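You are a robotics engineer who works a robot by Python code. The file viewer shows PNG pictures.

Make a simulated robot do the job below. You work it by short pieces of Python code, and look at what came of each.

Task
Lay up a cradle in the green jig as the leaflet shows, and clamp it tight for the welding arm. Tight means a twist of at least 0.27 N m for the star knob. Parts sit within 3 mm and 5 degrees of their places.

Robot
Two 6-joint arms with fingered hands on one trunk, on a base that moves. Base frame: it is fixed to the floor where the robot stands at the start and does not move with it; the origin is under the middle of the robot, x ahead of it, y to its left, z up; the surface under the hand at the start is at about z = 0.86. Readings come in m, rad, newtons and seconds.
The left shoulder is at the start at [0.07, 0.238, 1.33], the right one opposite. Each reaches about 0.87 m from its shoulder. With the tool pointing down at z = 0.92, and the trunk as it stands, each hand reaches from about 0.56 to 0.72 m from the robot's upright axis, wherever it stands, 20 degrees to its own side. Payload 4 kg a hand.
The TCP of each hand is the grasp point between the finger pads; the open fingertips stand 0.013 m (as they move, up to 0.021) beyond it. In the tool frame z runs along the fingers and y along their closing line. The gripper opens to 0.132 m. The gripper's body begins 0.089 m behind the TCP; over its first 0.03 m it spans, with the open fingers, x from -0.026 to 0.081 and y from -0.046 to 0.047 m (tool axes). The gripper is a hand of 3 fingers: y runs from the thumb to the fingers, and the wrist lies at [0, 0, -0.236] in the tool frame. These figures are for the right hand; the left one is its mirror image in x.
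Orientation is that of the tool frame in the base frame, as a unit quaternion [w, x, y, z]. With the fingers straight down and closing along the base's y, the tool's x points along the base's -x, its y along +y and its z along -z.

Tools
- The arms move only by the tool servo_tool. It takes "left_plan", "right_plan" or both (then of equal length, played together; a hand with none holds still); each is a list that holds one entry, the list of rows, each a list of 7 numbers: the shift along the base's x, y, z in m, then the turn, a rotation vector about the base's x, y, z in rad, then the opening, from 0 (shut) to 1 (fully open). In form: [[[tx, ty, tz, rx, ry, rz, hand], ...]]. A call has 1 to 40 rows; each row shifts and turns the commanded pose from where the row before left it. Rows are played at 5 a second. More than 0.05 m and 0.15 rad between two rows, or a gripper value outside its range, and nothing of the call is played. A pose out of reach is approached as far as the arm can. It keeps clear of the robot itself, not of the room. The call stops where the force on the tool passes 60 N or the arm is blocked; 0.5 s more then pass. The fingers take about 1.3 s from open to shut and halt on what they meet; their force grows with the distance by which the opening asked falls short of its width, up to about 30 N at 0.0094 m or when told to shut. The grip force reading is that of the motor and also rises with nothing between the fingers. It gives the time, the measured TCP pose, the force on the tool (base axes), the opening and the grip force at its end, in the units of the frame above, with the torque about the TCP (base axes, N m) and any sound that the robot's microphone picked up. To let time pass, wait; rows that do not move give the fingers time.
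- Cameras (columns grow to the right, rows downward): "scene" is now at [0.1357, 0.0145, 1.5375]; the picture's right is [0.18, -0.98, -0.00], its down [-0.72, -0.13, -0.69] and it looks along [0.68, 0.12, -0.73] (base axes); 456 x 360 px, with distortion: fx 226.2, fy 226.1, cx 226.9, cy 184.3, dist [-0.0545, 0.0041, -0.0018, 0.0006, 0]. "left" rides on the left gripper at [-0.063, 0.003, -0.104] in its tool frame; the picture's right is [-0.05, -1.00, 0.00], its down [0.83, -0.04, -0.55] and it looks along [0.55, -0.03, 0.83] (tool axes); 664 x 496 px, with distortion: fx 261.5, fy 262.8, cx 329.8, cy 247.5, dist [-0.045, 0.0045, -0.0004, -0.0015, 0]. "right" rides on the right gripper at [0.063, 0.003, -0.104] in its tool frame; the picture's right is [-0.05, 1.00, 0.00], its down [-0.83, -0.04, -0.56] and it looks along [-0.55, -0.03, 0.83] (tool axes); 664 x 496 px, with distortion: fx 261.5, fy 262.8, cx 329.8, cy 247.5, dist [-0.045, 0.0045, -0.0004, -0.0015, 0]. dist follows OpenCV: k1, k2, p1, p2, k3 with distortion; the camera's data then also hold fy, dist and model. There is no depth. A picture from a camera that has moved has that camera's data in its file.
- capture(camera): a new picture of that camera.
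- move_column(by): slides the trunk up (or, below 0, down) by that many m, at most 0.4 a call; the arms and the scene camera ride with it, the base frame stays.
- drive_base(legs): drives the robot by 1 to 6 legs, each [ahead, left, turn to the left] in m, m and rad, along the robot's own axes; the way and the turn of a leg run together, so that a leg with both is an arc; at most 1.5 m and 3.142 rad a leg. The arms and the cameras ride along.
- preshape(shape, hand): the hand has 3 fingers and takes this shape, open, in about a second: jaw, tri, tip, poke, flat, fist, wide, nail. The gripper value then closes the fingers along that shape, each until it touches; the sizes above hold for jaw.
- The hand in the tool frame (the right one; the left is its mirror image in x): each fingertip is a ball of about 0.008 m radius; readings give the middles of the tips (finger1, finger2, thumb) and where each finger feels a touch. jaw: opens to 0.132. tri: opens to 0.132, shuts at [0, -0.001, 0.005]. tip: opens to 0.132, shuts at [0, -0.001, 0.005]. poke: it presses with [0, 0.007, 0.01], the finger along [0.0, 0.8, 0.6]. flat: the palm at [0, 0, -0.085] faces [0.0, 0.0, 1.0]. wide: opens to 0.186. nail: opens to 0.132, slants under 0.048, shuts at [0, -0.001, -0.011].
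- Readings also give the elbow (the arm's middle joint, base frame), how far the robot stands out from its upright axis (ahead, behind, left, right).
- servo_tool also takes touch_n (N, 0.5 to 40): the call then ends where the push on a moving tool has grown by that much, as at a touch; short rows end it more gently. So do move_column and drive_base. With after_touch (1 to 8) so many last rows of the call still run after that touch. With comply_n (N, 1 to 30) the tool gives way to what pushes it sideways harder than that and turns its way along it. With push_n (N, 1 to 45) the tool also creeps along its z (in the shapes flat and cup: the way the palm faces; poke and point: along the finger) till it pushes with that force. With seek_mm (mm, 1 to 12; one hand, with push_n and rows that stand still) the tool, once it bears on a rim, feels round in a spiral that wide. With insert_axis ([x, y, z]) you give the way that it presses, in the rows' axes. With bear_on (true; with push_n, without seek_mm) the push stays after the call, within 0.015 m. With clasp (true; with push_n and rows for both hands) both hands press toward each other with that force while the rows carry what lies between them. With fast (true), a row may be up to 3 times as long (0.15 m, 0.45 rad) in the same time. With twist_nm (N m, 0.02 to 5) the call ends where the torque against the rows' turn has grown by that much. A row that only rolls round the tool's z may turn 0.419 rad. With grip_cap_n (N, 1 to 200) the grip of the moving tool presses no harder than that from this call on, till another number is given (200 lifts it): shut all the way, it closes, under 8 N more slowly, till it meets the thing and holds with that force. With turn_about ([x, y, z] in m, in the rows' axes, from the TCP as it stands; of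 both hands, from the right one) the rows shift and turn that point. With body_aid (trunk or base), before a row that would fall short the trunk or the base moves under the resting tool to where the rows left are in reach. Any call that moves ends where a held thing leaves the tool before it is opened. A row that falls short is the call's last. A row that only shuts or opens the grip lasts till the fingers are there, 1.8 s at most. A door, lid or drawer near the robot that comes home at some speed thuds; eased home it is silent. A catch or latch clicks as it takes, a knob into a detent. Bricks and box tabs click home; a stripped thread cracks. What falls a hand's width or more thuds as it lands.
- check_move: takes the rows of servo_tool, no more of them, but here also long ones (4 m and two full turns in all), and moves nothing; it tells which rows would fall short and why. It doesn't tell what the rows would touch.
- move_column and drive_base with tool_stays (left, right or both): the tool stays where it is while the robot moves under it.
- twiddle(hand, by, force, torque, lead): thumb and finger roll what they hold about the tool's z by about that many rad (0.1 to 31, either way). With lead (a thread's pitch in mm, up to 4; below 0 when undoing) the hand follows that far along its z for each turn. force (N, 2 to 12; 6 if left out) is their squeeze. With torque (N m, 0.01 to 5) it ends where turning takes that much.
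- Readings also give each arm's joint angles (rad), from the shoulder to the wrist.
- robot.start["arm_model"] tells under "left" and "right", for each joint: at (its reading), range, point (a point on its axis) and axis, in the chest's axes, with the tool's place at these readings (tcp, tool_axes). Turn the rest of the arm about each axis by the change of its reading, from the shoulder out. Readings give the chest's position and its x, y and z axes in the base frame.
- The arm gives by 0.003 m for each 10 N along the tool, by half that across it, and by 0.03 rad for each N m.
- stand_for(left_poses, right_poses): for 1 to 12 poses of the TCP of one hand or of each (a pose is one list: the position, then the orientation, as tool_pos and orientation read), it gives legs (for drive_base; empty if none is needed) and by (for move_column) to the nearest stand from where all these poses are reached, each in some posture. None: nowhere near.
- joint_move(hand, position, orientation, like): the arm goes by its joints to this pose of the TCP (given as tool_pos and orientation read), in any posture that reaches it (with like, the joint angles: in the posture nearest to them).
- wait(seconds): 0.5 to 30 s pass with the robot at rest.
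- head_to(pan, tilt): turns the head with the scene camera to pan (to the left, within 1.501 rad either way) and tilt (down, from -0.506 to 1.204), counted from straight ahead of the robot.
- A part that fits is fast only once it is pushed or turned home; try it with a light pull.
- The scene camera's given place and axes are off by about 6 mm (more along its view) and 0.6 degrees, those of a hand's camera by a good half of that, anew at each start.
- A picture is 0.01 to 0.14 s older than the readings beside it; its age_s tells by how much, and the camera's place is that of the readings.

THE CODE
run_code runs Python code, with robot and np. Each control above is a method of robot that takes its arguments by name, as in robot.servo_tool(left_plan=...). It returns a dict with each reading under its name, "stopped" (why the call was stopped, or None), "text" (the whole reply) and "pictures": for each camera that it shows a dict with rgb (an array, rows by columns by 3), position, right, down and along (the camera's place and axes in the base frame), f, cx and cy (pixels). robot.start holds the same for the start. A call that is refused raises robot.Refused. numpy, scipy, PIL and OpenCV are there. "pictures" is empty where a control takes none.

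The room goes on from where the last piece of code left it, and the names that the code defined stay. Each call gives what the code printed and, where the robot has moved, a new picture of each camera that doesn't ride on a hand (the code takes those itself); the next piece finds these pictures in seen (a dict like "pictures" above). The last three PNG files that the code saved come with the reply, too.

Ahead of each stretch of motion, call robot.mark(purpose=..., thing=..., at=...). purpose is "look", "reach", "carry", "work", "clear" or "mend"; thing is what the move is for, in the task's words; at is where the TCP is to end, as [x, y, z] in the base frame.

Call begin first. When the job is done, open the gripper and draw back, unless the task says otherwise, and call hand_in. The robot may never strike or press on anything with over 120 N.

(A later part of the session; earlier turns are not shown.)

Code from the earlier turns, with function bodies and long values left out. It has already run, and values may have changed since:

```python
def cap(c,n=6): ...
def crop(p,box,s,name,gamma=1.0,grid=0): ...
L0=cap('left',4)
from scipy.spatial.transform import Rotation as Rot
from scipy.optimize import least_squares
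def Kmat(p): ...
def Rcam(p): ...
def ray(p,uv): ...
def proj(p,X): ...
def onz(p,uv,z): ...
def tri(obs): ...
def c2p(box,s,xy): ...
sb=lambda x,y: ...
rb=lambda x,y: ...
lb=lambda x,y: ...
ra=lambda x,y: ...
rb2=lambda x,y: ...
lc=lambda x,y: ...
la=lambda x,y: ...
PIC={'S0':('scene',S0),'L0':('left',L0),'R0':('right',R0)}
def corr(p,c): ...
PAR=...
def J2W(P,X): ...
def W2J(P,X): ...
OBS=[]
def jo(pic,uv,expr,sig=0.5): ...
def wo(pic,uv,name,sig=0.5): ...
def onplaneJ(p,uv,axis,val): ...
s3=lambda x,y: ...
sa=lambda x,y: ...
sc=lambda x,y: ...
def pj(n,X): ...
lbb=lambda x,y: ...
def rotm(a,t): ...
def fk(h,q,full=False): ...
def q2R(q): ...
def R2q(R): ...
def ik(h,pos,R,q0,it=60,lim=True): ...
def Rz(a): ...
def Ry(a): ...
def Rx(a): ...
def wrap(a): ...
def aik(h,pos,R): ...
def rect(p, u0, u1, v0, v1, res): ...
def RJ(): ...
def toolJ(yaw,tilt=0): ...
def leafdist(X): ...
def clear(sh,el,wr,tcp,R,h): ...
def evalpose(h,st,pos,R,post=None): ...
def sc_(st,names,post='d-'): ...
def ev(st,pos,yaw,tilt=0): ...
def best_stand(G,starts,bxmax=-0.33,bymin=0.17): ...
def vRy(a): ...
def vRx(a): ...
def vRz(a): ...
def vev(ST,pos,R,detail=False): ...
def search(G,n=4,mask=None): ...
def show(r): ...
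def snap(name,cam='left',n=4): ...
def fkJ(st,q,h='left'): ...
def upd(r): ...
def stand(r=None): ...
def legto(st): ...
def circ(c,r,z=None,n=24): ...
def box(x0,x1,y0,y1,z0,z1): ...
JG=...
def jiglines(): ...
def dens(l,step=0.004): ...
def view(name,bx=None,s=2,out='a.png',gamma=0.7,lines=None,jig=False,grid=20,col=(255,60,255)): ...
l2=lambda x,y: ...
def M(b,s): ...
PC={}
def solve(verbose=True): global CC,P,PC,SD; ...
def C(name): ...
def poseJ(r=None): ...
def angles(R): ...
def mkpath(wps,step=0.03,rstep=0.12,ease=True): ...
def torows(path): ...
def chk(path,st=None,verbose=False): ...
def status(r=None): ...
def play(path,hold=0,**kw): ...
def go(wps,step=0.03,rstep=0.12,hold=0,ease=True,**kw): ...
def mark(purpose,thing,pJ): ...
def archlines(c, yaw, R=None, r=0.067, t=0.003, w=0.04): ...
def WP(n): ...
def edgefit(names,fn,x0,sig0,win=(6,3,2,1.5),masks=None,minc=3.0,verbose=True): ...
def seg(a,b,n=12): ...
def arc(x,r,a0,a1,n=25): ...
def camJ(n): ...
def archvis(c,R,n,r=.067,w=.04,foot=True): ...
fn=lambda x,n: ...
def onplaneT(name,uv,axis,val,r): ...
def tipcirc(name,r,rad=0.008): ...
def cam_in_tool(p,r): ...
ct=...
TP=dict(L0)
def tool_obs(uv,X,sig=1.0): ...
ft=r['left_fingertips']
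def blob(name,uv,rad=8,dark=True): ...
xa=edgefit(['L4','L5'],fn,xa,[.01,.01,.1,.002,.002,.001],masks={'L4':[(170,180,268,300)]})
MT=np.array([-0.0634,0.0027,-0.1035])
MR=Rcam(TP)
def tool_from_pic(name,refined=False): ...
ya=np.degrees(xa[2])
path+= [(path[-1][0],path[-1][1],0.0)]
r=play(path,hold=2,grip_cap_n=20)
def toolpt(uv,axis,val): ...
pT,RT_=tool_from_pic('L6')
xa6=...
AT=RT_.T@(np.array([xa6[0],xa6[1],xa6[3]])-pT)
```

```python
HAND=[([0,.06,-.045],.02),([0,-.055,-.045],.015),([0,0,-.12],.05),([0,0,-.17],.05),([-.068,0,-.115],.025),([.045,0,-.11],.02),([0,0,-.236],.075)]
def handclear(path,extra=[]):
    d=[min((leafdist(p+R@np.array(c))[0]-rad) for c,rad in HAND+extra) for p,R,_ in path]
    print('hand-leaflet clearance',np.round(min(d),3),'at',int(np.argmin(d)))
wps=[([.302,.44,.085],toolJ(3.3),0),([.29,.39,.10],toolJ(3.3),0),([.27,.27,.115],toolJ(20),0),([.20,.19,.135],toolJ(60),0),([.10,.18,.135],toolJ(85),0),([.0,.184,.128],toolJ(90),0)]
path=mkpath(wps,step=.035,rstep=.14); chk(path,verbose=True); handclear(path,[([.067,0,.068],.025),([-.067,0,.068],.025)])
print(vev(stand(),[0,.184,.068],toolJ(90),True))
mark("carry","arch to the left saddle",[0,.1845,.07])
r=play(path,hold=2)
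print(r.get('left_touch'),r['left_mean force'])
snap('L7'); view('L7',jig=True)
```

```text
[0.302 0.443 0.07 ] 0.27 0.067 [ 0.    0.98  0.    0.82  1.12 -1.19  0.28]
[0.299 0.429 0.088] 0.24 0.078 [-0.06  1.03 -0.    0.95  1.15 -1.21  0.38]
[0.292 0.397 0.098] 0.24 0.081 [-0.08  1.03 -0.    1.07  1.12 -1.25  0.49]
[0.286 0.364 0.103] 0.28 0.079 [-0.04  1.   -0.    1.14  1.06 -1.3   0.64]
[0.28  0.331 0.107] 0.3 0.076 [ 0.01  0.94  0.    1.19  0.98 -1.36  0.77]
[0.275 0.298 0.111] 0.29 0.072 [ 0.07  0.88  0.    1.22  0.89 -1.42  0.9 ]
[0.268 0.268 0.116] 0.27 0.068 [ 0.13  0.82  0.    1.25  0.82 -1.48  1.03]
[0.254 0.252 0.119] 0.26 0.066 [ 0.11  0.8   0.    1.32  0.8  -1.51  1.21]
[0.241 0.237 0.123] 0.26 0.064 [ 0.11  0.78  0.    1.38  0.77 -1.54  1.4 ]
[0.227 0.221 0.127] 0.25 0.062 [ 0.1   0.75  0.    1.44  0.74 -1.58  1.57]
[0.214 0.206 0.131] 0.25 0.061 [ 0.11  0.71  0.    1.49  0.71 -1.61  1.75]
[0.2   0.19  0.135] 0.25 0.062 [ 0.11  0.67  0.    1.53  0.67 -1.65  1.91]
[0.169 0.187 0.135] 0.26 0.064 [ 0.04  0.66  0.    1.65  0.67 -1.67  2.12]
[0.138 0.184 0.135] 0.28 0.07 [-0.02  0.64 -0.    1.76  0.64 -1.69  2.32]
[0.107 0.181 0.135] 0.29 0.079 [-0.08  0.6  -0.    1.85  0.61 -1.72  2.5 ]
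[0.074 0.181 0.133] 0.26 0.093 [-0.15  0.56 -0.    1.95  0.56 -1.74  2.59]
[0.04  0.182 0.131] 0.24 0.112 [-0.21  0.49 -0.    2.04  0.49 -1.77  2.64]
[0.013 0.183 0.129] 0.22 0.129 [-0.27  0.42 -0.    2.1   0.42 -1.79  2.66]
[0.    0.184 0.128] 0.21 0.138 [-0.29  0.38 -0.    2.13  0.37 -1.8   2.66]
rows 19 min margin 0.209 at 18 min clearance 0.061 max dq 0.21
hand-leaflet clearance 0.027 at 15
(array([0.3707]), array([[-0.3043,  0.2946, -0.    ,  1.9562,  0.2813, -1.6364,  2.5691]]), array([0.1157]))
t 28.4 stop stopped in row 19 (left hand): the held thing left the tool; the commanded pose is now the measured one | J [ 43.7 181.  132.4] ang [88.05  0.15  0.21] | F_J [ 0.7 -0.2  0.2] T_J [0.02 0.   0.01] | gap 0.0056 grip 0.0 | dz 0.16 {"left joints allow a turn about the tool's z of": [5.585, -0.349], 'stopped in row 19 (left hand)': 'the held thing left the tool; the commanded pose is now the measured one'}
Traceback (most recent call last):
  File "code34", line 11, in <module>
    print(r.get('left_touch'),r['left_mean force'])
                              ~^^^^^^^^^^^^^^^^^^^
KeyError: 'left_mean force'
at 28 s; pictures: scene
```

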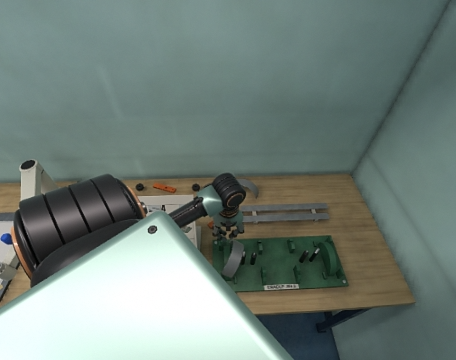

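```python
print(r['text'].split('right_tool_pos')[0]); print(r['text'][-500:])
snap('L7'); view('L7',jig=False)
snap('S6','scene',6); view('S6',(180,160,360,300),7,'b.png')
```

```text
t: 28.4
left_tool_pos: [0.3812, 0.0943, 1.0077]
left_orientation: [0.001, -0.125, 0.992, 0.002]
left_force: [0.7, 0.0, 0.2]
left_ft_torque: [0.02, 0.01, 0.01]
left_finger_gap: 0.0056
left_grip_force: 0.0
left_shape: jaw
left_fingertips: [[-0.0118, 0.0115, 0.005], [0.0124, 0.0107, 0.0048], [-0.0004, -0.0108, 0.0037]]
left_joint angles: [-0.215, 0.496, 0.0, 2.044, 0.492, -1.775, 2.648]
left_elbow: [0.1523, 0.3143, 1.209]

elbow: [-0.2302, -0.4386, 1.7168]
left joints allow a turn about the tool's z of: [5.585, -0.349]
trunk travel left (down, up): [-0.935, 0.005]
robot x, y, heading: [-0.0966, 0.0224, -0.604]
stands out: [0.466, 0.262, 0.461, 0.527]
chest position: [-0.0961, 0.0162, 1.4894]
chest axes: [[0.8231, -0.5679, -0.0025], [0.5679, 0.8231, -0.0006], [0.0024, -0.0009, 1.0]]
head pan, tilt: [0.852, 0.848]
stopped in row 19 (left hand): the held thing left the tool; the commanded pose is now the measured one
at 28 s; pictures: a.png, b.png
```

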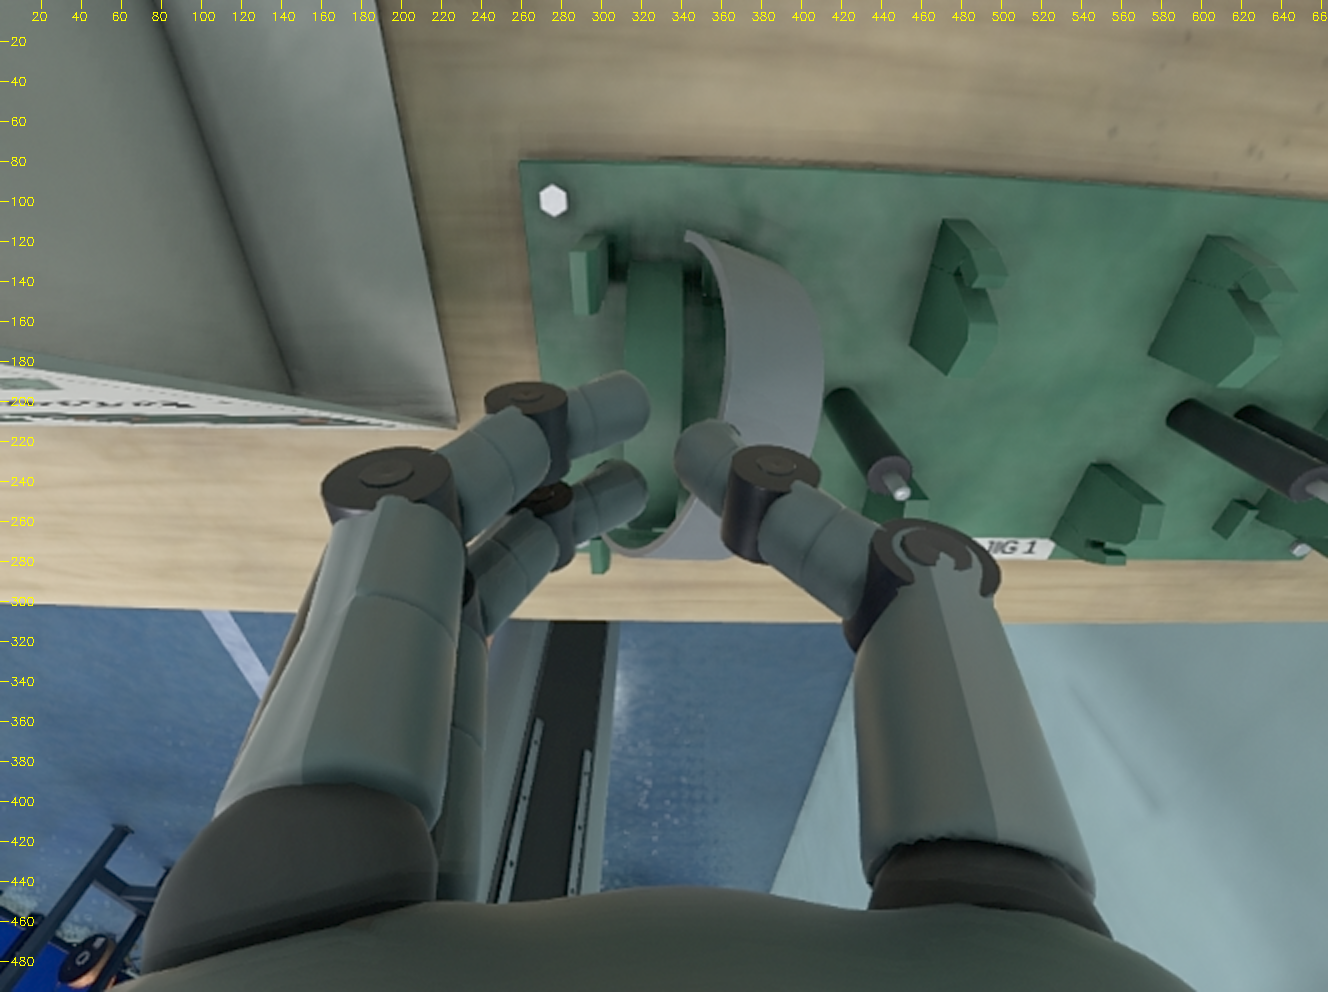

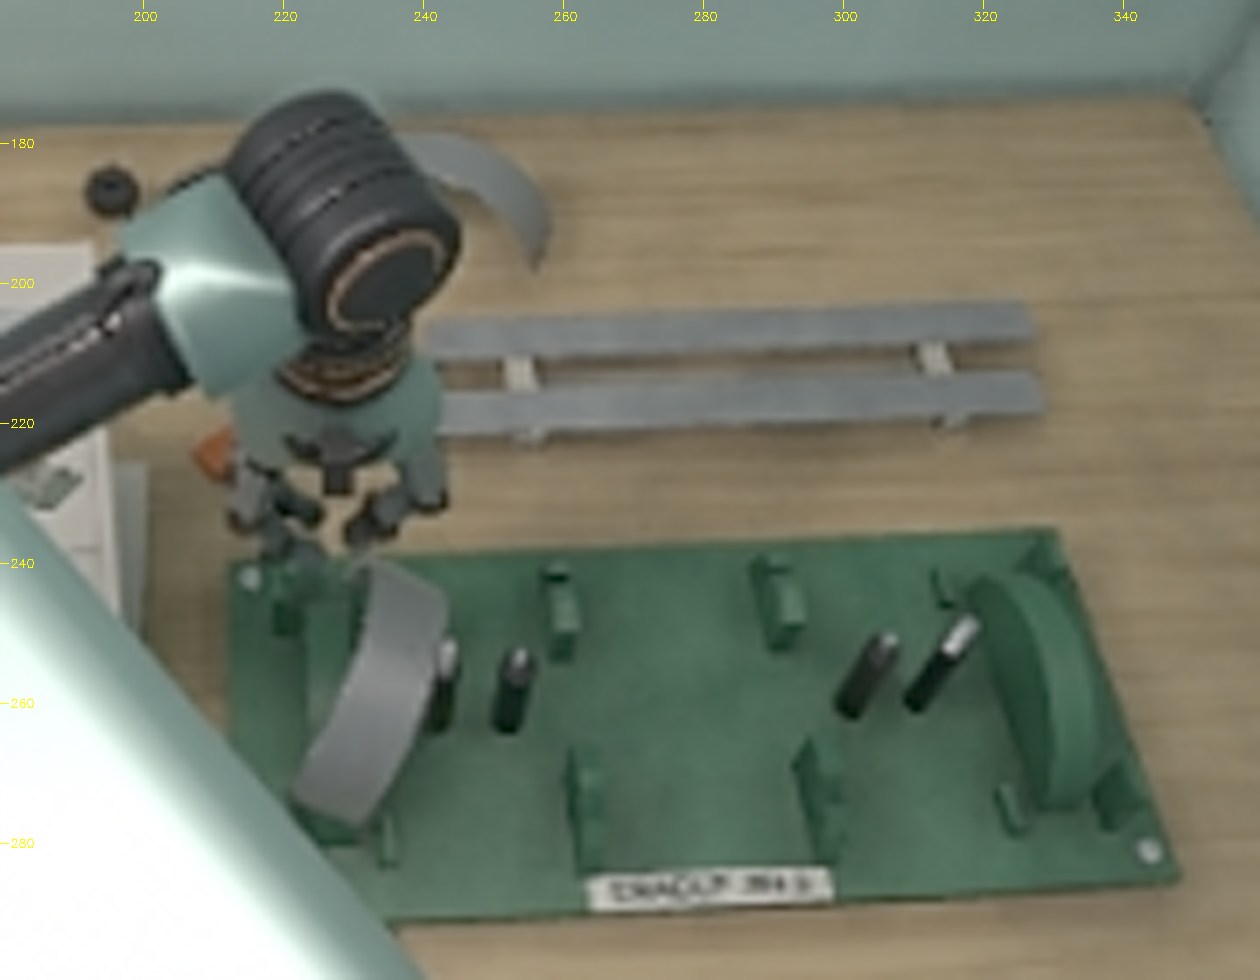

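```python
snap('L7b'); snap('R3','right'); print(np.abs(PIC['L7b'][1]['f32']-PIC['L7'][1]['f32']).mean())
view('L7b',(270,95,470,300),6,'a.png',gamma=0.6)
view('L7b',(240,60,664,310),3,'b.png',gamma=0.6,jig=True)
view('S6',(205,225,265,295),16,'c.png',gamma=0.7,grid=10)
```

```text
3.3791363
code19:13: RuntimeWarning: invalid value encountered in arcsin
  a0=np.arcsin(-g['sz']/g['sR']); a=np.linspace(a0,np.pi-a0,25)
Traceback (most recent call last):
  File "code36", line 4, in <module>
    view('L7b',(240,60,664,310),3,'b.png',gamma=0.6,jig=True)
    ~~~~^^^^^^^^^^^^^^^^^^^^^^^^^^^^^^^^^^^^^^^^^^^^^^^^^^^^^
  File "code19", line 30, in view
    X=J2W(P,dens(np.array(l,float))); Xc=(X-p['position'])@Rcam(p).T
            ~~~~^^^^^^^^^^^^^^^^^^^
  File "code19", line 23, in dens
    n=max(1,int(np.linalg.norm(b-a)/step)); o+=list(a+(b-a)*np.linspace(0,1,n+1)[1:,None])
            ~~~^^^^^^^^^^^^^^^^^^^^^^^^^^
ValueError: cannot convert float NaN to integer
at 28 s; pictures: a.png, b.png
```

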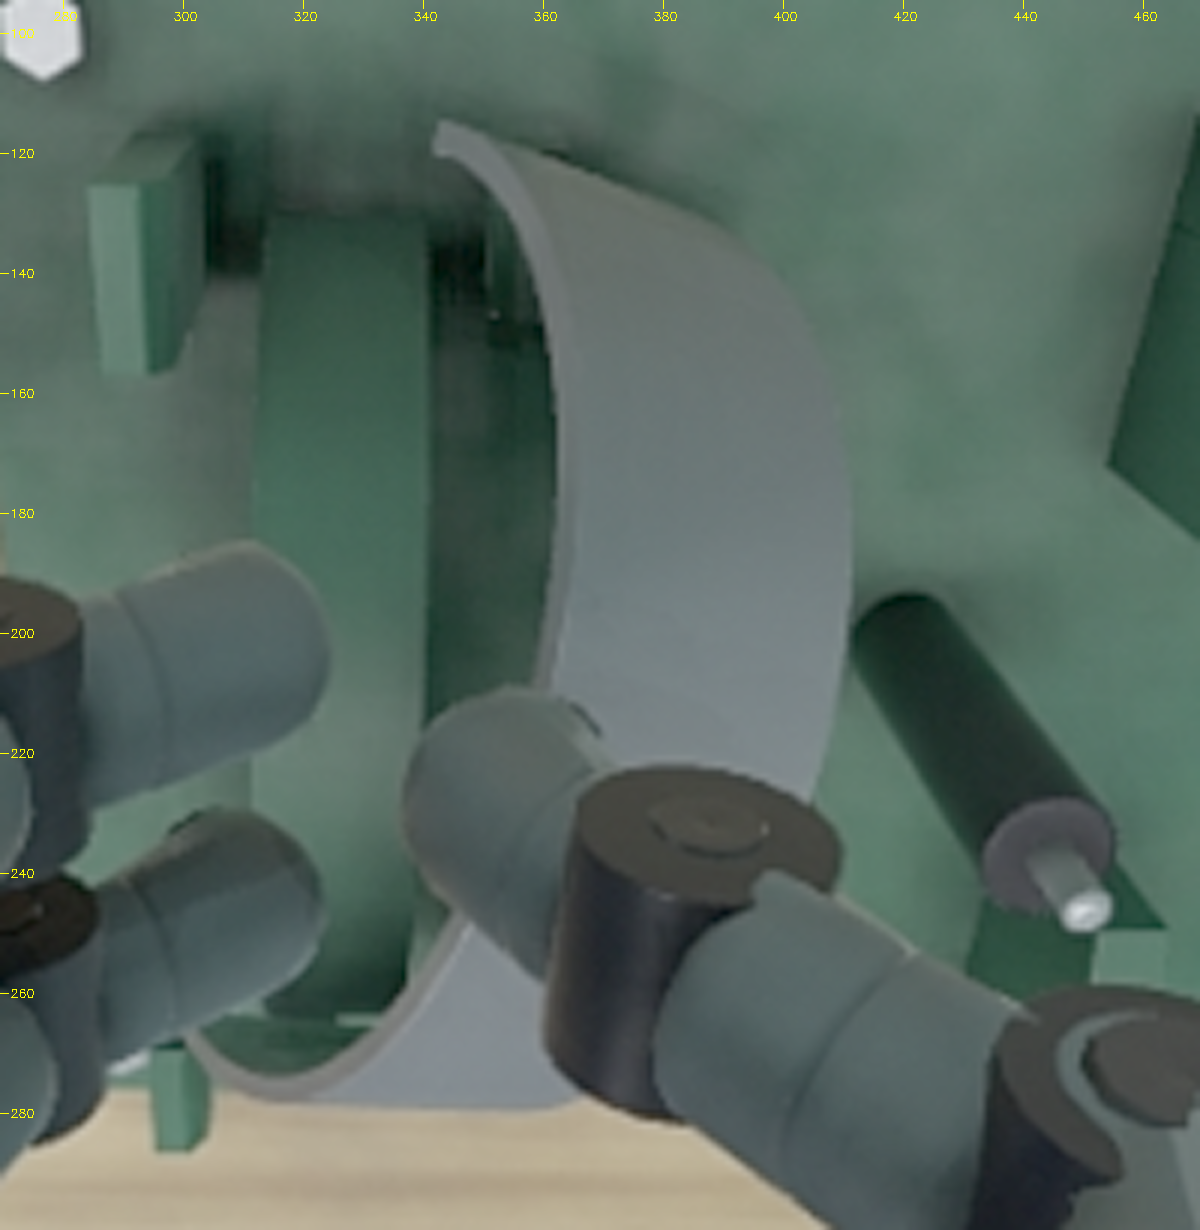

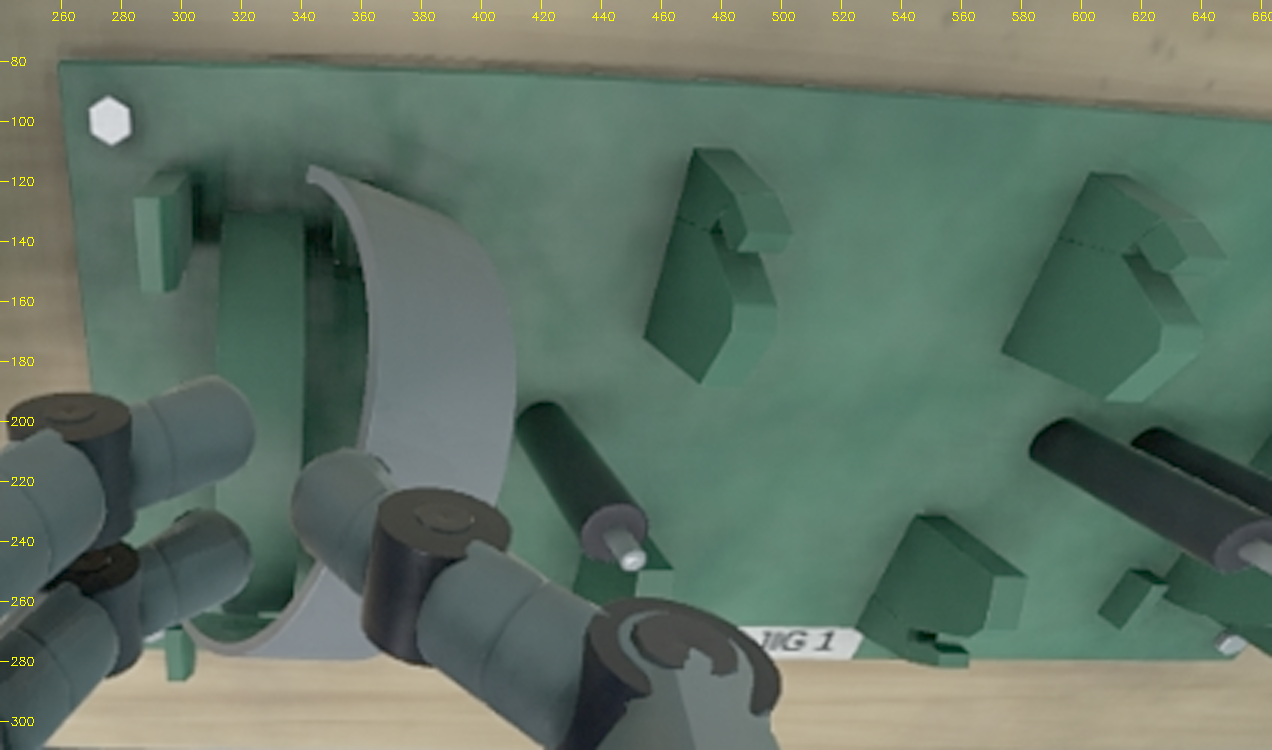

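```python
_solve=solve
def solve(verbose=True):
    keep=JG.get('szc',-0.001); _solve(verbose); JG['sz']=keep
JG['sz']=-0.001
n='L7b'; f=M((240,60),3); g=M((270,95),6)
jo(n,f(110,120),'bx,by,bz',.3);jo(n,f(59,61),'px,py,0');jo(n,g(1086,910),'0,ny,nz',.4);jo(n,g(1048,855),'0,ny,hz',.4)
jo(n,f(644,337),'qx0,qy+qt,0');jo(n,f(694,149),'qx1,qy+qt,0');jo(n,f(732,149),'qx1,qy-qt,0');jo(n,f(701,383),'qx0,qy+qt,qz0')
jo(n,f(1001,350),'qx0,-qy+qt,0');jo(n,f(1091,172),'qx1,-qy+qt,0');jo(n,f(1106,400),'qx0,-qy+qt,qz0');jo(n,f(1162,343),'qx2,-qy+qt,qz2')
jo(n,f(920,514),'-qx0,-qy+qt,0');jo(n,f(856,626),'-qx1,-qy+qt,0');jo(n,f(996,576),'-qx0,-qy+qt,qz0');jo(n,f(1026,576),'-qx0,-qy-qt,qz0');jo(n,f(1229,642),'-bx,-by,bz')
jo(n,g(267,213),'sb,s1,0');jo(n,g(427,216),'sb,s0,0');jo(n,g(88,185),'x1,o1,oh');jo(n,g(101,375),'x0,o1,oh')
OBS[:]=[o for o in OBS if not (o[0] in('L3','R0') and 'o0,oh' in o[4])]
solve()
view('L7b',(240,60,664,310),3,'b.png',gamma=0.6,jig=True)
view('S6',(205,225,265,295),16,'c.png',gamma=0.7,grid=10)
for q in [(140,184),(146,374),(203,132),(192,160)]: print(q,onplaneJ(C('L7b'),g(*q),0,P['x1'])*1000,onplaneJ(C('L7b'),g(*q),0,P['x0'])*1000)
```

```text
big L0 px,py,0 [1.3194 0.5631]
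  big L3 -x1,i1,ih [-1.4425  0.3935]
  big L3 x0,o0,0 [0.3624 1.29  ]
  big L3 -x1,o0,0 [-1.4447 -1.9666]
  big L7b qx2,-qy+qt,qz2 [-0.3105  1.7857]
rms 0.6360057350169186
jx=390.4±0.5 jy=-91.8±0.5 jz=874.2±1.0 jh=285.3±1.6 px=99.0±0.3 py=238.4±0.5 bx=85.9±0.2 by=225.6±0.4 bz=2.3±0.4 sy=127.8±0.3 sz=92.4±0.4 ny=91.9±0.2 nz=80.1±0.3 qy=60.1±0.1 qt=5.6±0.1 qx0=30.3±0.1 qx1=83.1±0.2 qz0=39.2±0.3 qx2=46.8±0.2 qz2=45.5±0.3 s0=173.8±0.4 s1=195.6±0.5 sb=62.9±0.3 i0=156.0±0.4 i1=163.3±0.4 ih=9.9±0.7 o0=205.9±0.5 o1=213.8±0.4 oh=45.6±0.6 x0=52.2±0.2 x1=73.8±0.2 hz=67.0±0.5 zt=-12.0±2.0
h1 [204.7 201.5  -2.5]; h2 [226.6 173.2  -2.8]; s1r [ 171.2 -255.7    7.7]; s1l [173.  128.3   6.3]; s1lf [202.1 128.4   7.1]; s2l [226.5 116.6   6.6]; s2lf [256.3 116.8   6.6]; k1 [371.5 318.4  10.4]; k2 [383.1 585.8  10.4]; g1 [380.8 462.4  -3. ]; g2 [368.4 428.6  -3.1]; a2n [239.1 368.7 -11.7]; a2f [278.7 372.3 -12.2]; lf [170.3 289.4 -13.3]; tp181 [-349.2  237.8 -869.4]; tp182 [-326.5  231.2 -869.2]; tp183 [-359.7  161.4 -870.1]; tp184 [-348.7  240.  -869.3]; tp185 [-325.8  233.5 -869.3]; tp186 [-360.8  158.2 -870.1]; 
CC left [-1.1867  3.0971 -0.6435 -3.2998  3.1334 -0.4566] [0.4065 0.4931 0.6801 1.2478 1.2502 1.4721]
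S0 [-0.  -0.   0.1  0.2 -0.  -0.1]; L0 [-0.2 -0.2 -0.3  1.5 -0.3 -0.5]; R0 [-0.1  0.  -0.  -0.2 -0.1 -0.8]; S3 [-0.   0.1 -0.  -0.5 -0.3  0.2]; L1 [ 0.   0.1  0.1 -1.2 -0.2 -1.5]; S4 [ 0.1  0.  -0.  -0.1  0.3 -0.2]; L2 [ 0.3  0.  -0.1  0.2  0.9  0.7]; L3 [ 0.1  0.3  0.8 -0.8 -0.5  0.6]; L4 [ 0.2 -0.   0.1 -0.1  0.7  0.4]; L5 [-0.4 -0.4 -0.2  1.3 -0.8 -0.3]; T [-0.2 -0.  -0.1  0.  -0.4  0.6]; L7b [ 0.   0.3 -0.2 -1.4  1.  -0.1]; 
(140, 184) [ 73.7726 207.8692  46.0174] [ 52.1596 225.3535 -91.7337]
(146, 374) [ 73.7726 198.0333 125.6144] [ 52.1596 208.4907  44.7277]
(203, 132) [ 73.7726 204.3529   2.9216] [  52.1596  219.3251 -165.6172]
(192, 160) [ 73.7726 203.6097  27.7845] [  52.1596  218.0509 -122.9922]
at 28 s; pictures: b.png, c.png
```

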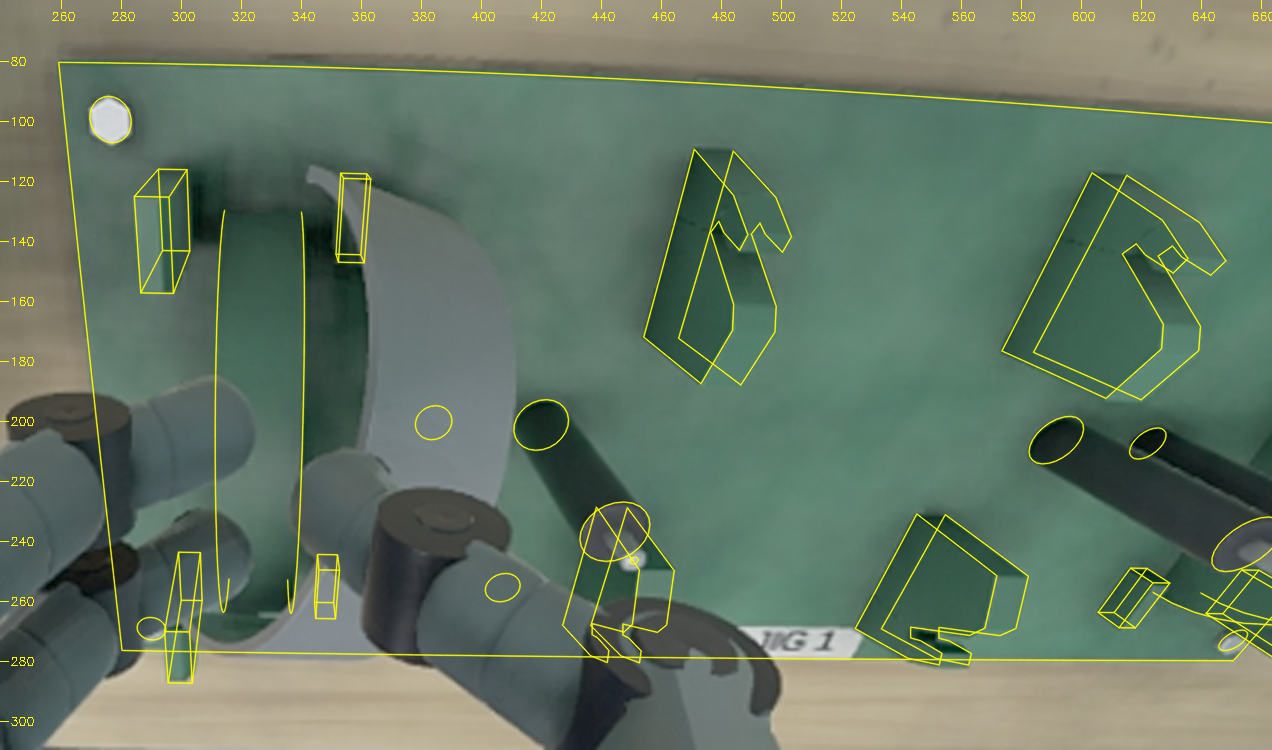

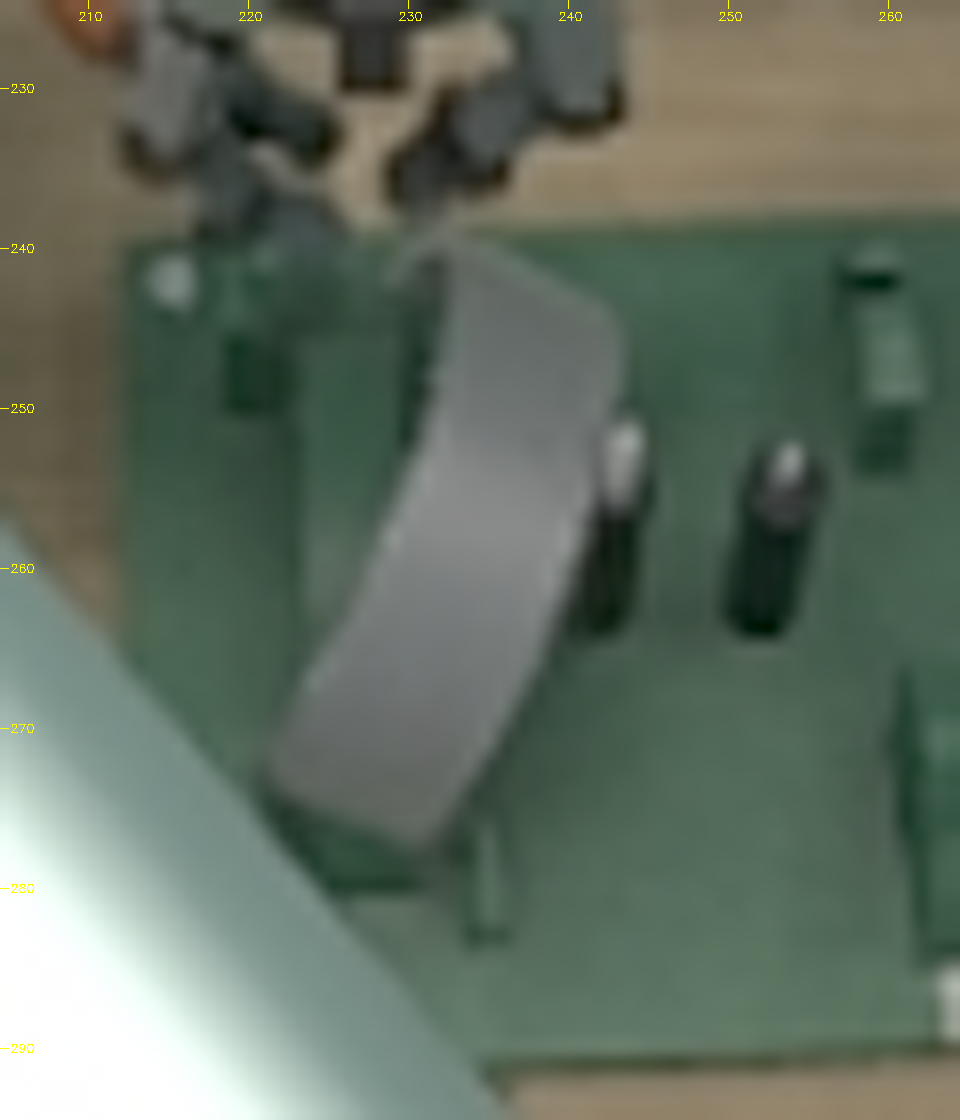

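```python
JG['o0']=0.2050
h6=M((205,225),16)
def curve_res(name,X,uvs):
    U=proj(C(name),J2W(P,X)); out=[]
    for uv in uvs:
        d=np.linalg.norm(U-uv,axis=1); i=int(np.clip(d.argmin(),1,len(U)-2)); t=U[i+1]-U[i-1]; t/=np.linalg.norm(t)+1e-9
        e=np.array(uv)-U[i]; out.append(e[0]*t[1]-e[1]*t[0])
    return np.array(out)
AR,AW,ATH=0.0668,0.0396,0.003
def archR(x): return Rot.from_rotvec(x[3:]).as_matrix()@Rz(np.pi/2)   # local x = axis (to +y_j), local y = -x_j
def res(x):
    R=archR(x); T=lambda l:x[:3]+np.atleast_2d(l)@R.T
    o=[curve_res('L7b',T(arc(AW/2,AR,0,180,200)),[g(*q) for q in [(500,146),(548,220),(577,350),(578,480),(563,650),(475,920),(420,1010),(350,1078)]]),
       curve_res('L7b',T(arc(AW/2,AR-ATH,0,180,200)),[g(*q) for q in [(490,185),(535,280),(556,420),(552,560),(535,680),(400,1000),(290,1078),(225,1052)]]),
       curve_res('L7b',T(arc(-AW/2,AR,0,180,200)),[g(*q) for q in [(722,225),(790,295),(835,400),(853,530),(845,650),(815,800)]]),
       (proj(C('L7b'),J2W(P,T([[AW/2,-AR,0],[AW/2,-AR+ATH,0]])))-[g(441,119),g(433,153)]).ravel(),
       (proj(C('S6'),J2W(P,T([[AW/2,AR,0],[-AW/2,AR,0],[AW/2,-AR,0]])))-[h6(268,778),h6(425,850),h6(385,283)]).ravel(),
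       curve_res('S6',T(arc(-AW/2,AR,0,180,200)),[h6(*q) for q in [(624,360),(590,500),(520,700)]]),
       curve_res('S6',T(arc(AW/2,AR,0,180,200)),[h6(*q) for q in [(440,380),(380,560),(300,700)]])]
    return np.concatenate(o)
s=least_squares(res,[.01,.18,.02,.3,0,-.2],x_scale=[.01]*3+[.1]*3,loss='soft_l1'); xf=s.x
print(xf,np.round(s.fun,1)); Rf=archR(xf); print(Rf)
for sx in (1,-1):
    for sy in (1,-1): print('corner',sx,sy,(xf[:3]+Rf@[sx*AW/2,sy*AR,0])*1000)
print('crown',(xf[:3]+Rf@[0,0,AR-.0015])*1000, 'crown inner edge',(xf[:3]+Rf@[-AW/2,0,AR-.0015])*1000)
E=xf[:3]+arc(-AW/2,AR-.0015,0,180,19)@Rf.T; print(np.round(E*1000,1))
view('L7b',(270,95,470,300),5,'a.png',gamma=0.6,lines=archlines(xf[:3],0,Rf,AR,ATH,AW))
view('S6',(205,225,265,295),12,'c.png',gamma=0.7,grid=10,lines=archlines(xf[:3],0,Rf,AR,ATH,AW),jig=True)
```

```text
[ 0.0079  0.1725  0.0241  0.3714  0.1327 -0.2967] [-1.2 -1.3 -0.8 -0.1 -0.6 -0.3 -0.2 -0.1  0.4  0.7  0.7  0.7  0.4  0.5 -0.3  0.  -0.3  0.4  0.3  0.1  0.3 -0.5 -0.1  0.7  0.  -0.8 -0.6 -0.5  0.  -0.4  0.6
 -0.5 -0.2  0.3 -0.1  0.1 -0.2  0.4]
[[ 0.309  -0.9482  0.0734]
 [ 0.8893  0.2607 -0.3758]
 [ 0.3373  0.1814  0.9238]]
corner 1 1 [-49.2902 207.5436  42.9179]
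corner 1 -1 [ 77.3948 172.7196  18.6867]
corner -1 1 [-61.5249 172.3283  29.5628]
corner -1 -1 [ 65.1602 137.5043   5.3316]
crown [ 12.7268 147.9822  84.4475] crown inner edge [  6.6094 130.3746  77.7699]
[[-60.1 171.9  29.3]
 [-58.3 167.4  39.6]
 [-54.7 162.5  49.2]
 [-49.4 157.4  57.9]
 [-42.5 152.2  65.3]
 [-34.3 147.1  71.3]
 [-25.  142.2  75.6]
 [-14.9 137.7  78.2]
 [ -4.2 133.7  78.9]
 [  6.6 130.4  77.8]
 [ 17.3 127.8  74.8]
 [ 27.5 126.   70.1]
 [ 36.9 125.2  63.8]
 [ 45.3 125.2  56. ]
 [ 52.3 126.1  47.1]
 [ 57.8 127.9  37.4]
 [ 61.6 130.5  26.9]
 [ 63.6 133.9  16.3]
 [ 63.7 137.9   5.6]]
at 28 s; pictures: a.png, c.png
```

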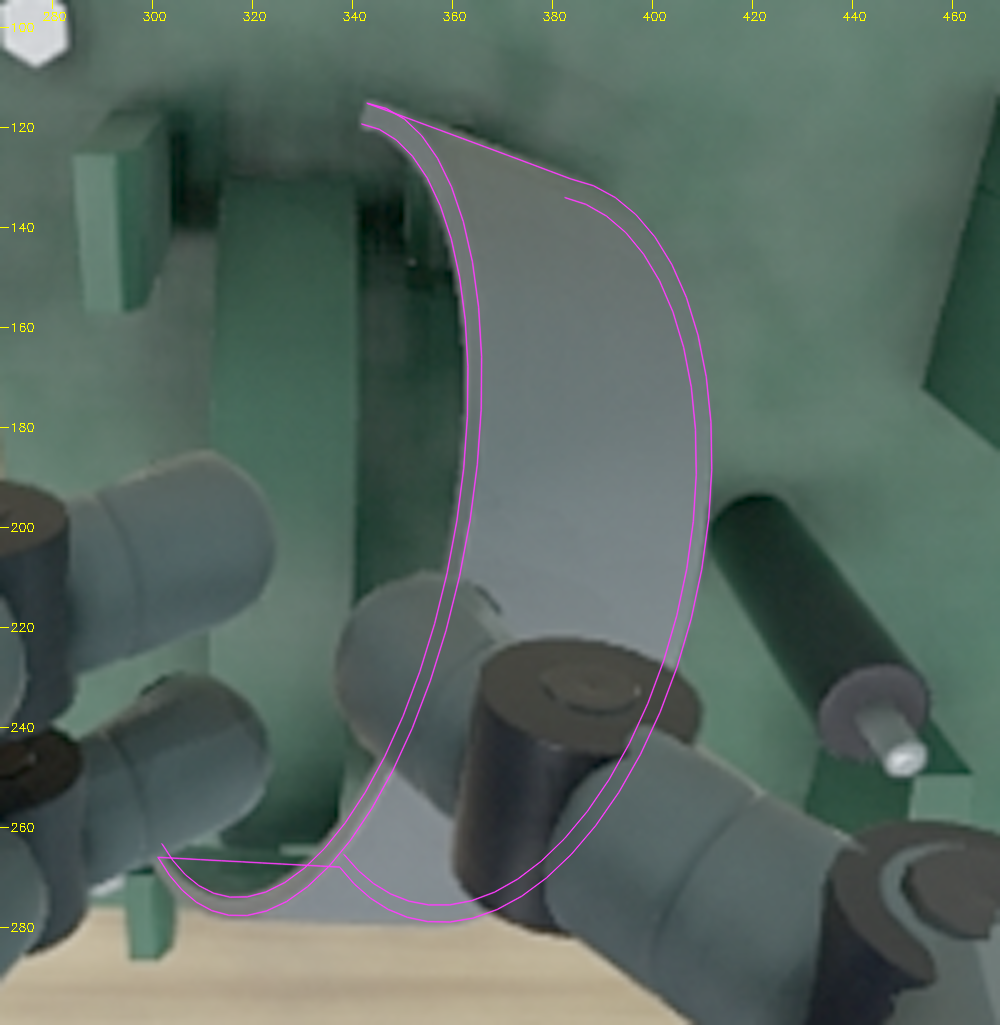

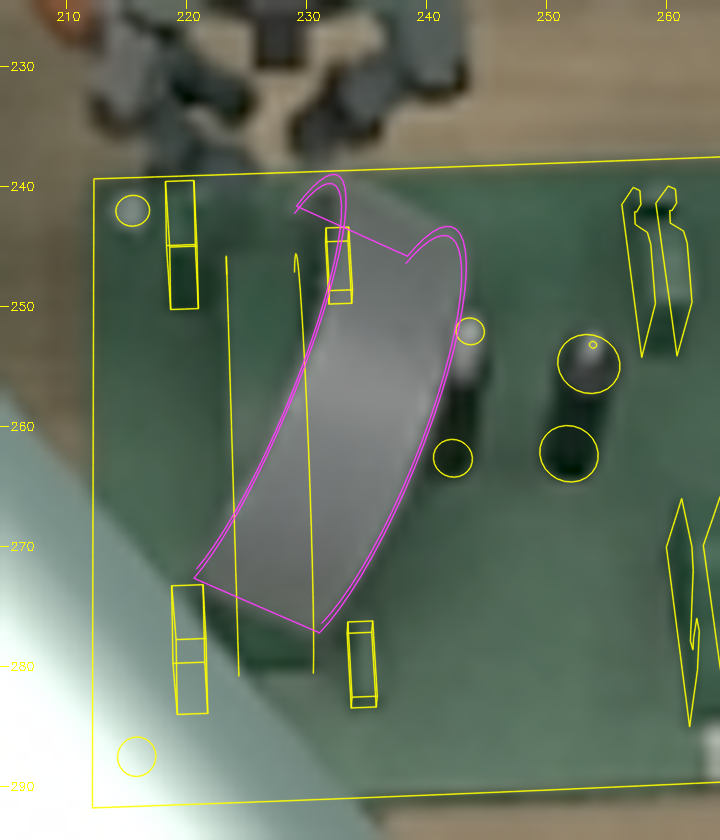

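```python
def fingers(gap):
    # spheres in the tool frame; gap = opening in m
    t=gap/2+0.008; k=(gap-0.036)/0.029
    S=[]
    for x,ch in [(0,[(-t,.004,.008),(-.0345-k*.0117,-.017,.0095),(-.050-k*.009,-.046,.013),(-.045,-.09,.014)]),
                 (.012,[(t,.005,.008),(.0405+k*.0107,-.014,.009),(.049+k*.006,-.047,.012),(.035,-.09,.013)]),
                 (-.012,[(t,.005,.008),(.0405+k*.0107,-.014,.009),(.049+k*.006,-.047,.012),(.035,-.09,.013)])]:
        ch=np.array(ch)
        for a,b in zip(ch[:-1],ch[1:]):
            for u in np.linspace(0,1,6): c=a+(b-a)*u; S.append([x,c[0],c[1],c[2]])
    return np.array(S)
def cyl_d(X,c,r,z1):
    dr=np.hypot(X[:,0]-c[0],X[:,1]-c[1])-r; dz=X[:,2]-z1
    return np.where((dr>0)&(dz>0),np.hypot(dr,dz),np.maximum(dr,dz))
def box_d(X,lo,hi):
    q=np.maximum(np.array(lo)-X,X-np.array(hi)); return np.linalg.norm(np.maximum(q,0),axis=1)+np.minimum(q.max(1),0)
def jig_d(X):
    Y=np.abs(X); Y[:,2]=X[:,2]; D={}
    D['stud']=np.minimum(cyl_d(Y,(0,P['sy']),.004,P['sz']),cyl_d(Y,(0,P['sy']),.0062,.064))
    D['pin']=np.minimum(cyl_d(Y,(0,P['ny']),.003,P['nz']),cyl_d(Y,(0,P['ny']),.009,P['hz']))
    dr=np.hypot(Y[:,0],np.maximum(Y[:,2],0))-.0638; dy=np.maximum(P['s0']-Y[:,1],Y[:,1]-P['s1'])
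    D['saddle']=np.where((dr>0)&(dy>0),np.hypot(dr,dy),np.maximum(dr,dy))
    D['ostop']=box_d(Y,[P['x0'],.205,0],[P['x1'],P['o1'],P['oh']]); D['istop']=box_d(Y,[P['x0'],P['i0'],0],[P['x1'],P['i1'],P['ih']])
    D['post']=np.minimum(box_d(Y,[P['qx0'],P['qy']-P['qt'],0],[.052,P['qy']+P['qt'],.0455]),box_d(Y,[.052,P['qy']-P['qt'],0],[.08,P['qy']+P['qt'],.039]))
    D['plate']=box_d(Y,[-1,-1,-.012],[P['px'],P['py'],0]); D['table']=Y[:,2]+.012
    return D
def fclear(p,R,gap):
    S=fingers(gap); D=jig_d(p+S[:,:3]@R.T); return {k:round(float((v-S[:,3]).min()*1000),1) for k,v in D.items() if (v-S[:,3]).min()<0.02}
def grasp_on_arch(c,R,ang):
    a=np.radians(ang); rad=R@[0,np.cos(a),np.sin(a)]; y=R[:,0]; z=-rad
    return c+rad*(AR-.0015+.0035),np.stack([np.cross(y,z),y,z],1)
for ang in [58,62,66,104,108,112]:
    p,R=grasp_on_arch(xf[:3],Rf,ang); p2,R2=grasp_on_arch(np.array([0,.1847,0]),Rz(np.pi/2),ang)
    m,q,d=vev(stand(),p,R,True)
    print(ang,np.round(p,3),'closed',fclear(p,R,.036),'open',fclear(p,R,.056),'margin',m.round(2),q.round(2),'pre',vev(stand(),p-R[:,2]*.04,R).round(2),'| final',vev(stand(),p2,R2).round(2),vev(stand(),p2+[0,0,.04],R2).round(2),fclear(p2,R2,.048))
```

```text
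58 [-0.022  0.16   0.085] closed {'stud': 17.5, 'saddle': 16.0} open {'stud': 18.0, 'saddle': 18.7} margin [0.06] [[-0.4  -0.34 -0.    1.98 -0.77 -1.36  1.98]] pre [-0.1] | final [0.12] [0.05] {'saddle': 13.1, 'ostop': 0.9}
62 [-0.018  0.158  0.086] closed {'stud': 14.0, 'saddle': 17.3} open {'stud': 14.6} margin [0.11] [[-0.34 -0.29 -0.    1.96 -0.71 -1.48  1.98]] pre [-0.03] | final [0.18] [0.13] {'saddle': 13.1, 'ostop': 5.0}
66 [-0.014  0.156  0.087] closed {'stud': 9.7, 'saddle': 18.4} open {'stud': 11.3} margin [0.16] [[-0.28 -0.24 -0.    1.94 -0.64 -1.59  1.98]] pre [0.04] | final [0.25] [0.21] {'saddle': 13.1, 'ostop': 9.4}
104 [0.029 0.143 0.083] closed {'stud': 7.6, 'pin': 13.9} open {'stud': 8.3, 'pin': 7.2} margin [-0.1] [[ 0.25  0.12  0.    1.31  0.06 -2.11  2.15]] pre [-0.19] | final [0.24] [0.22] {'stud': 11.6, 'saddle': 13.1}
108 [0.033 0.142 0.081] closed {'stud': 10.8, 'pin': 16.8} open {'stud': 11.5, 'pin': 9.6} margin [-0.11] [[ 0.31  0.14  0.    1.2   0.11 -2.12  2.16]] pre [-0.18] | final [0.18] [0.21] {'stud': 17.2, 'saddle': 13.1, 'ostop': 16.1}
112 [0.037 0.142 0.078] closed {'stud': 14.2, 'pin': 19.3} open {'stud': 15.0, 'pin': 12.7} margin [-0.1] [[ 0.37  0.16  0.    1.07  0.15 -2.11  2.15]] pre [-0.17] | final [0.13] [0.19] {'saddle': 13.1, 'ostop': 11.6}
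at 28 s; pictures: none, as the robot has not moved
```

```python
ANG=65.5
pg,Rg=grasp_on_arch(xf[:3],Rf,ANG)
up_=Rf[:,2]+np.array([.25,.1,0]); up_/=np.linalg.norm(up_)
wps=[(pg+up_*.034,Rg,.46),(pg+up_*.016,Rg,.45),(pg,Rg,.44)]
path=mkpath(wps,step=.02,rstep=.13); chk(path,verbose=True); handclear(path)
def archpts(c,R): return c+np.vstack([arc(x,r_,0,180,61) for x in np.linspace(-AW/2,AW/2,9) for r_ in (AR,AR-ATH)])@R.T
AP=archpts(xf[:3],Rf)
for p,R,o in path:
    S=fingers(o*.132); X=p+S[:,:3]@R.T
    print(np.round((np.linalg.norm(X[:,None]-AP[None],axis=2).min(1)-S[:,3]).min()*1000,1),fclear(p,R,o*.132))
```

```text
[0.039 0.178 0.132] 0.19 0.121 [-0.2   0.42 -0.    2.04  0.38 -1.81  2.58]
[0.031 0.172 0.129] 0.15 0.142 [-0.19  0.28 -0.    2.05  0.17 -1.86  2.44]
[0.021 0.165 0.126] 0.14 0.173 [-0.19  0.11 -0.    2.05 -0.1  -1.87  2.25]
[0.01  0.157 0.123] 0.2 0.203 [-0.2  -0.06 -0.    2.03 -0.36 -1.81  2.08]
[-0.     0.15   0.119] 0.19 0.231 [-0.23 -0.21 -0.    2.01 -0.6  -1.71  1.95]
[-0.008  0.151  0.107] 0.15 0.236 [-0.25 -0.25 -0.    1.98 -0.66 -1.63  1.94]
[-0.012  0.154  0.094] 0.15 0.232 [-0.28 -0.25 -0.    1.95 -0.65 -1.6   1.97]
[-0.015  0.156  0.087] 0.15 0.23 [-0.28 -0.25 -0.    1.94 -0.65 -1.58  1.98]
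rows 8 min margin 0.142 at 2 min clearance 0.121 max dq 0.27
hand-leaflet clearance 0.043 at 0
31.4 {}
25.8 {}
24.0 {}
22.2 {'stud': 11.3}
20.9 {'stud': 7.4}
13.8 {'stud': 8.6}
8.8 {'stud': 11.1}
9.3 {'stud': 12.0}
at 28 s; pictures: none, as the robot has not moved
```

```python
mark("mend","fallen arch",pg)
r=play(path,hold=1)
snap('L8'); view('L8',(180,20,500,330),4,'a.png',gamma=0.6,lines=archlines(xf[:3],0,Rf,AR,ATH,AW)+tipcirc('L8',r),jig=True)
view('L8',(180,20,500,330),4,'b.png',gamma=0.6)
p,R=poseJ(); print((p-pg)*1000,np.degrees(Rot.from_matrix(R@Rg.T).as_rotvec()))
```

```text
t 30.7 stop None | J [  1.6 153.  120.4] ang [69.   16.39 12.25] | F_J [-0.5 -0.7 -0.4] T_J [ 0.04 -0.05 -0.01] | gap 0.0556 grip 0.1 | dz 0.159 {'left hand out of reach, approached as far as the arm can': "row 5 (row 5: the arm would meet the robot's body; short by 0.004 m and 0.035 rad)", "left joints allow a turn about the tool's z of": [4.887, -0.873]}
[16.167  -3.4216 33.2253] [-2.2066  2.4983  2.647 ]
at 31 s; pictures: scene, a.png, b.png
```

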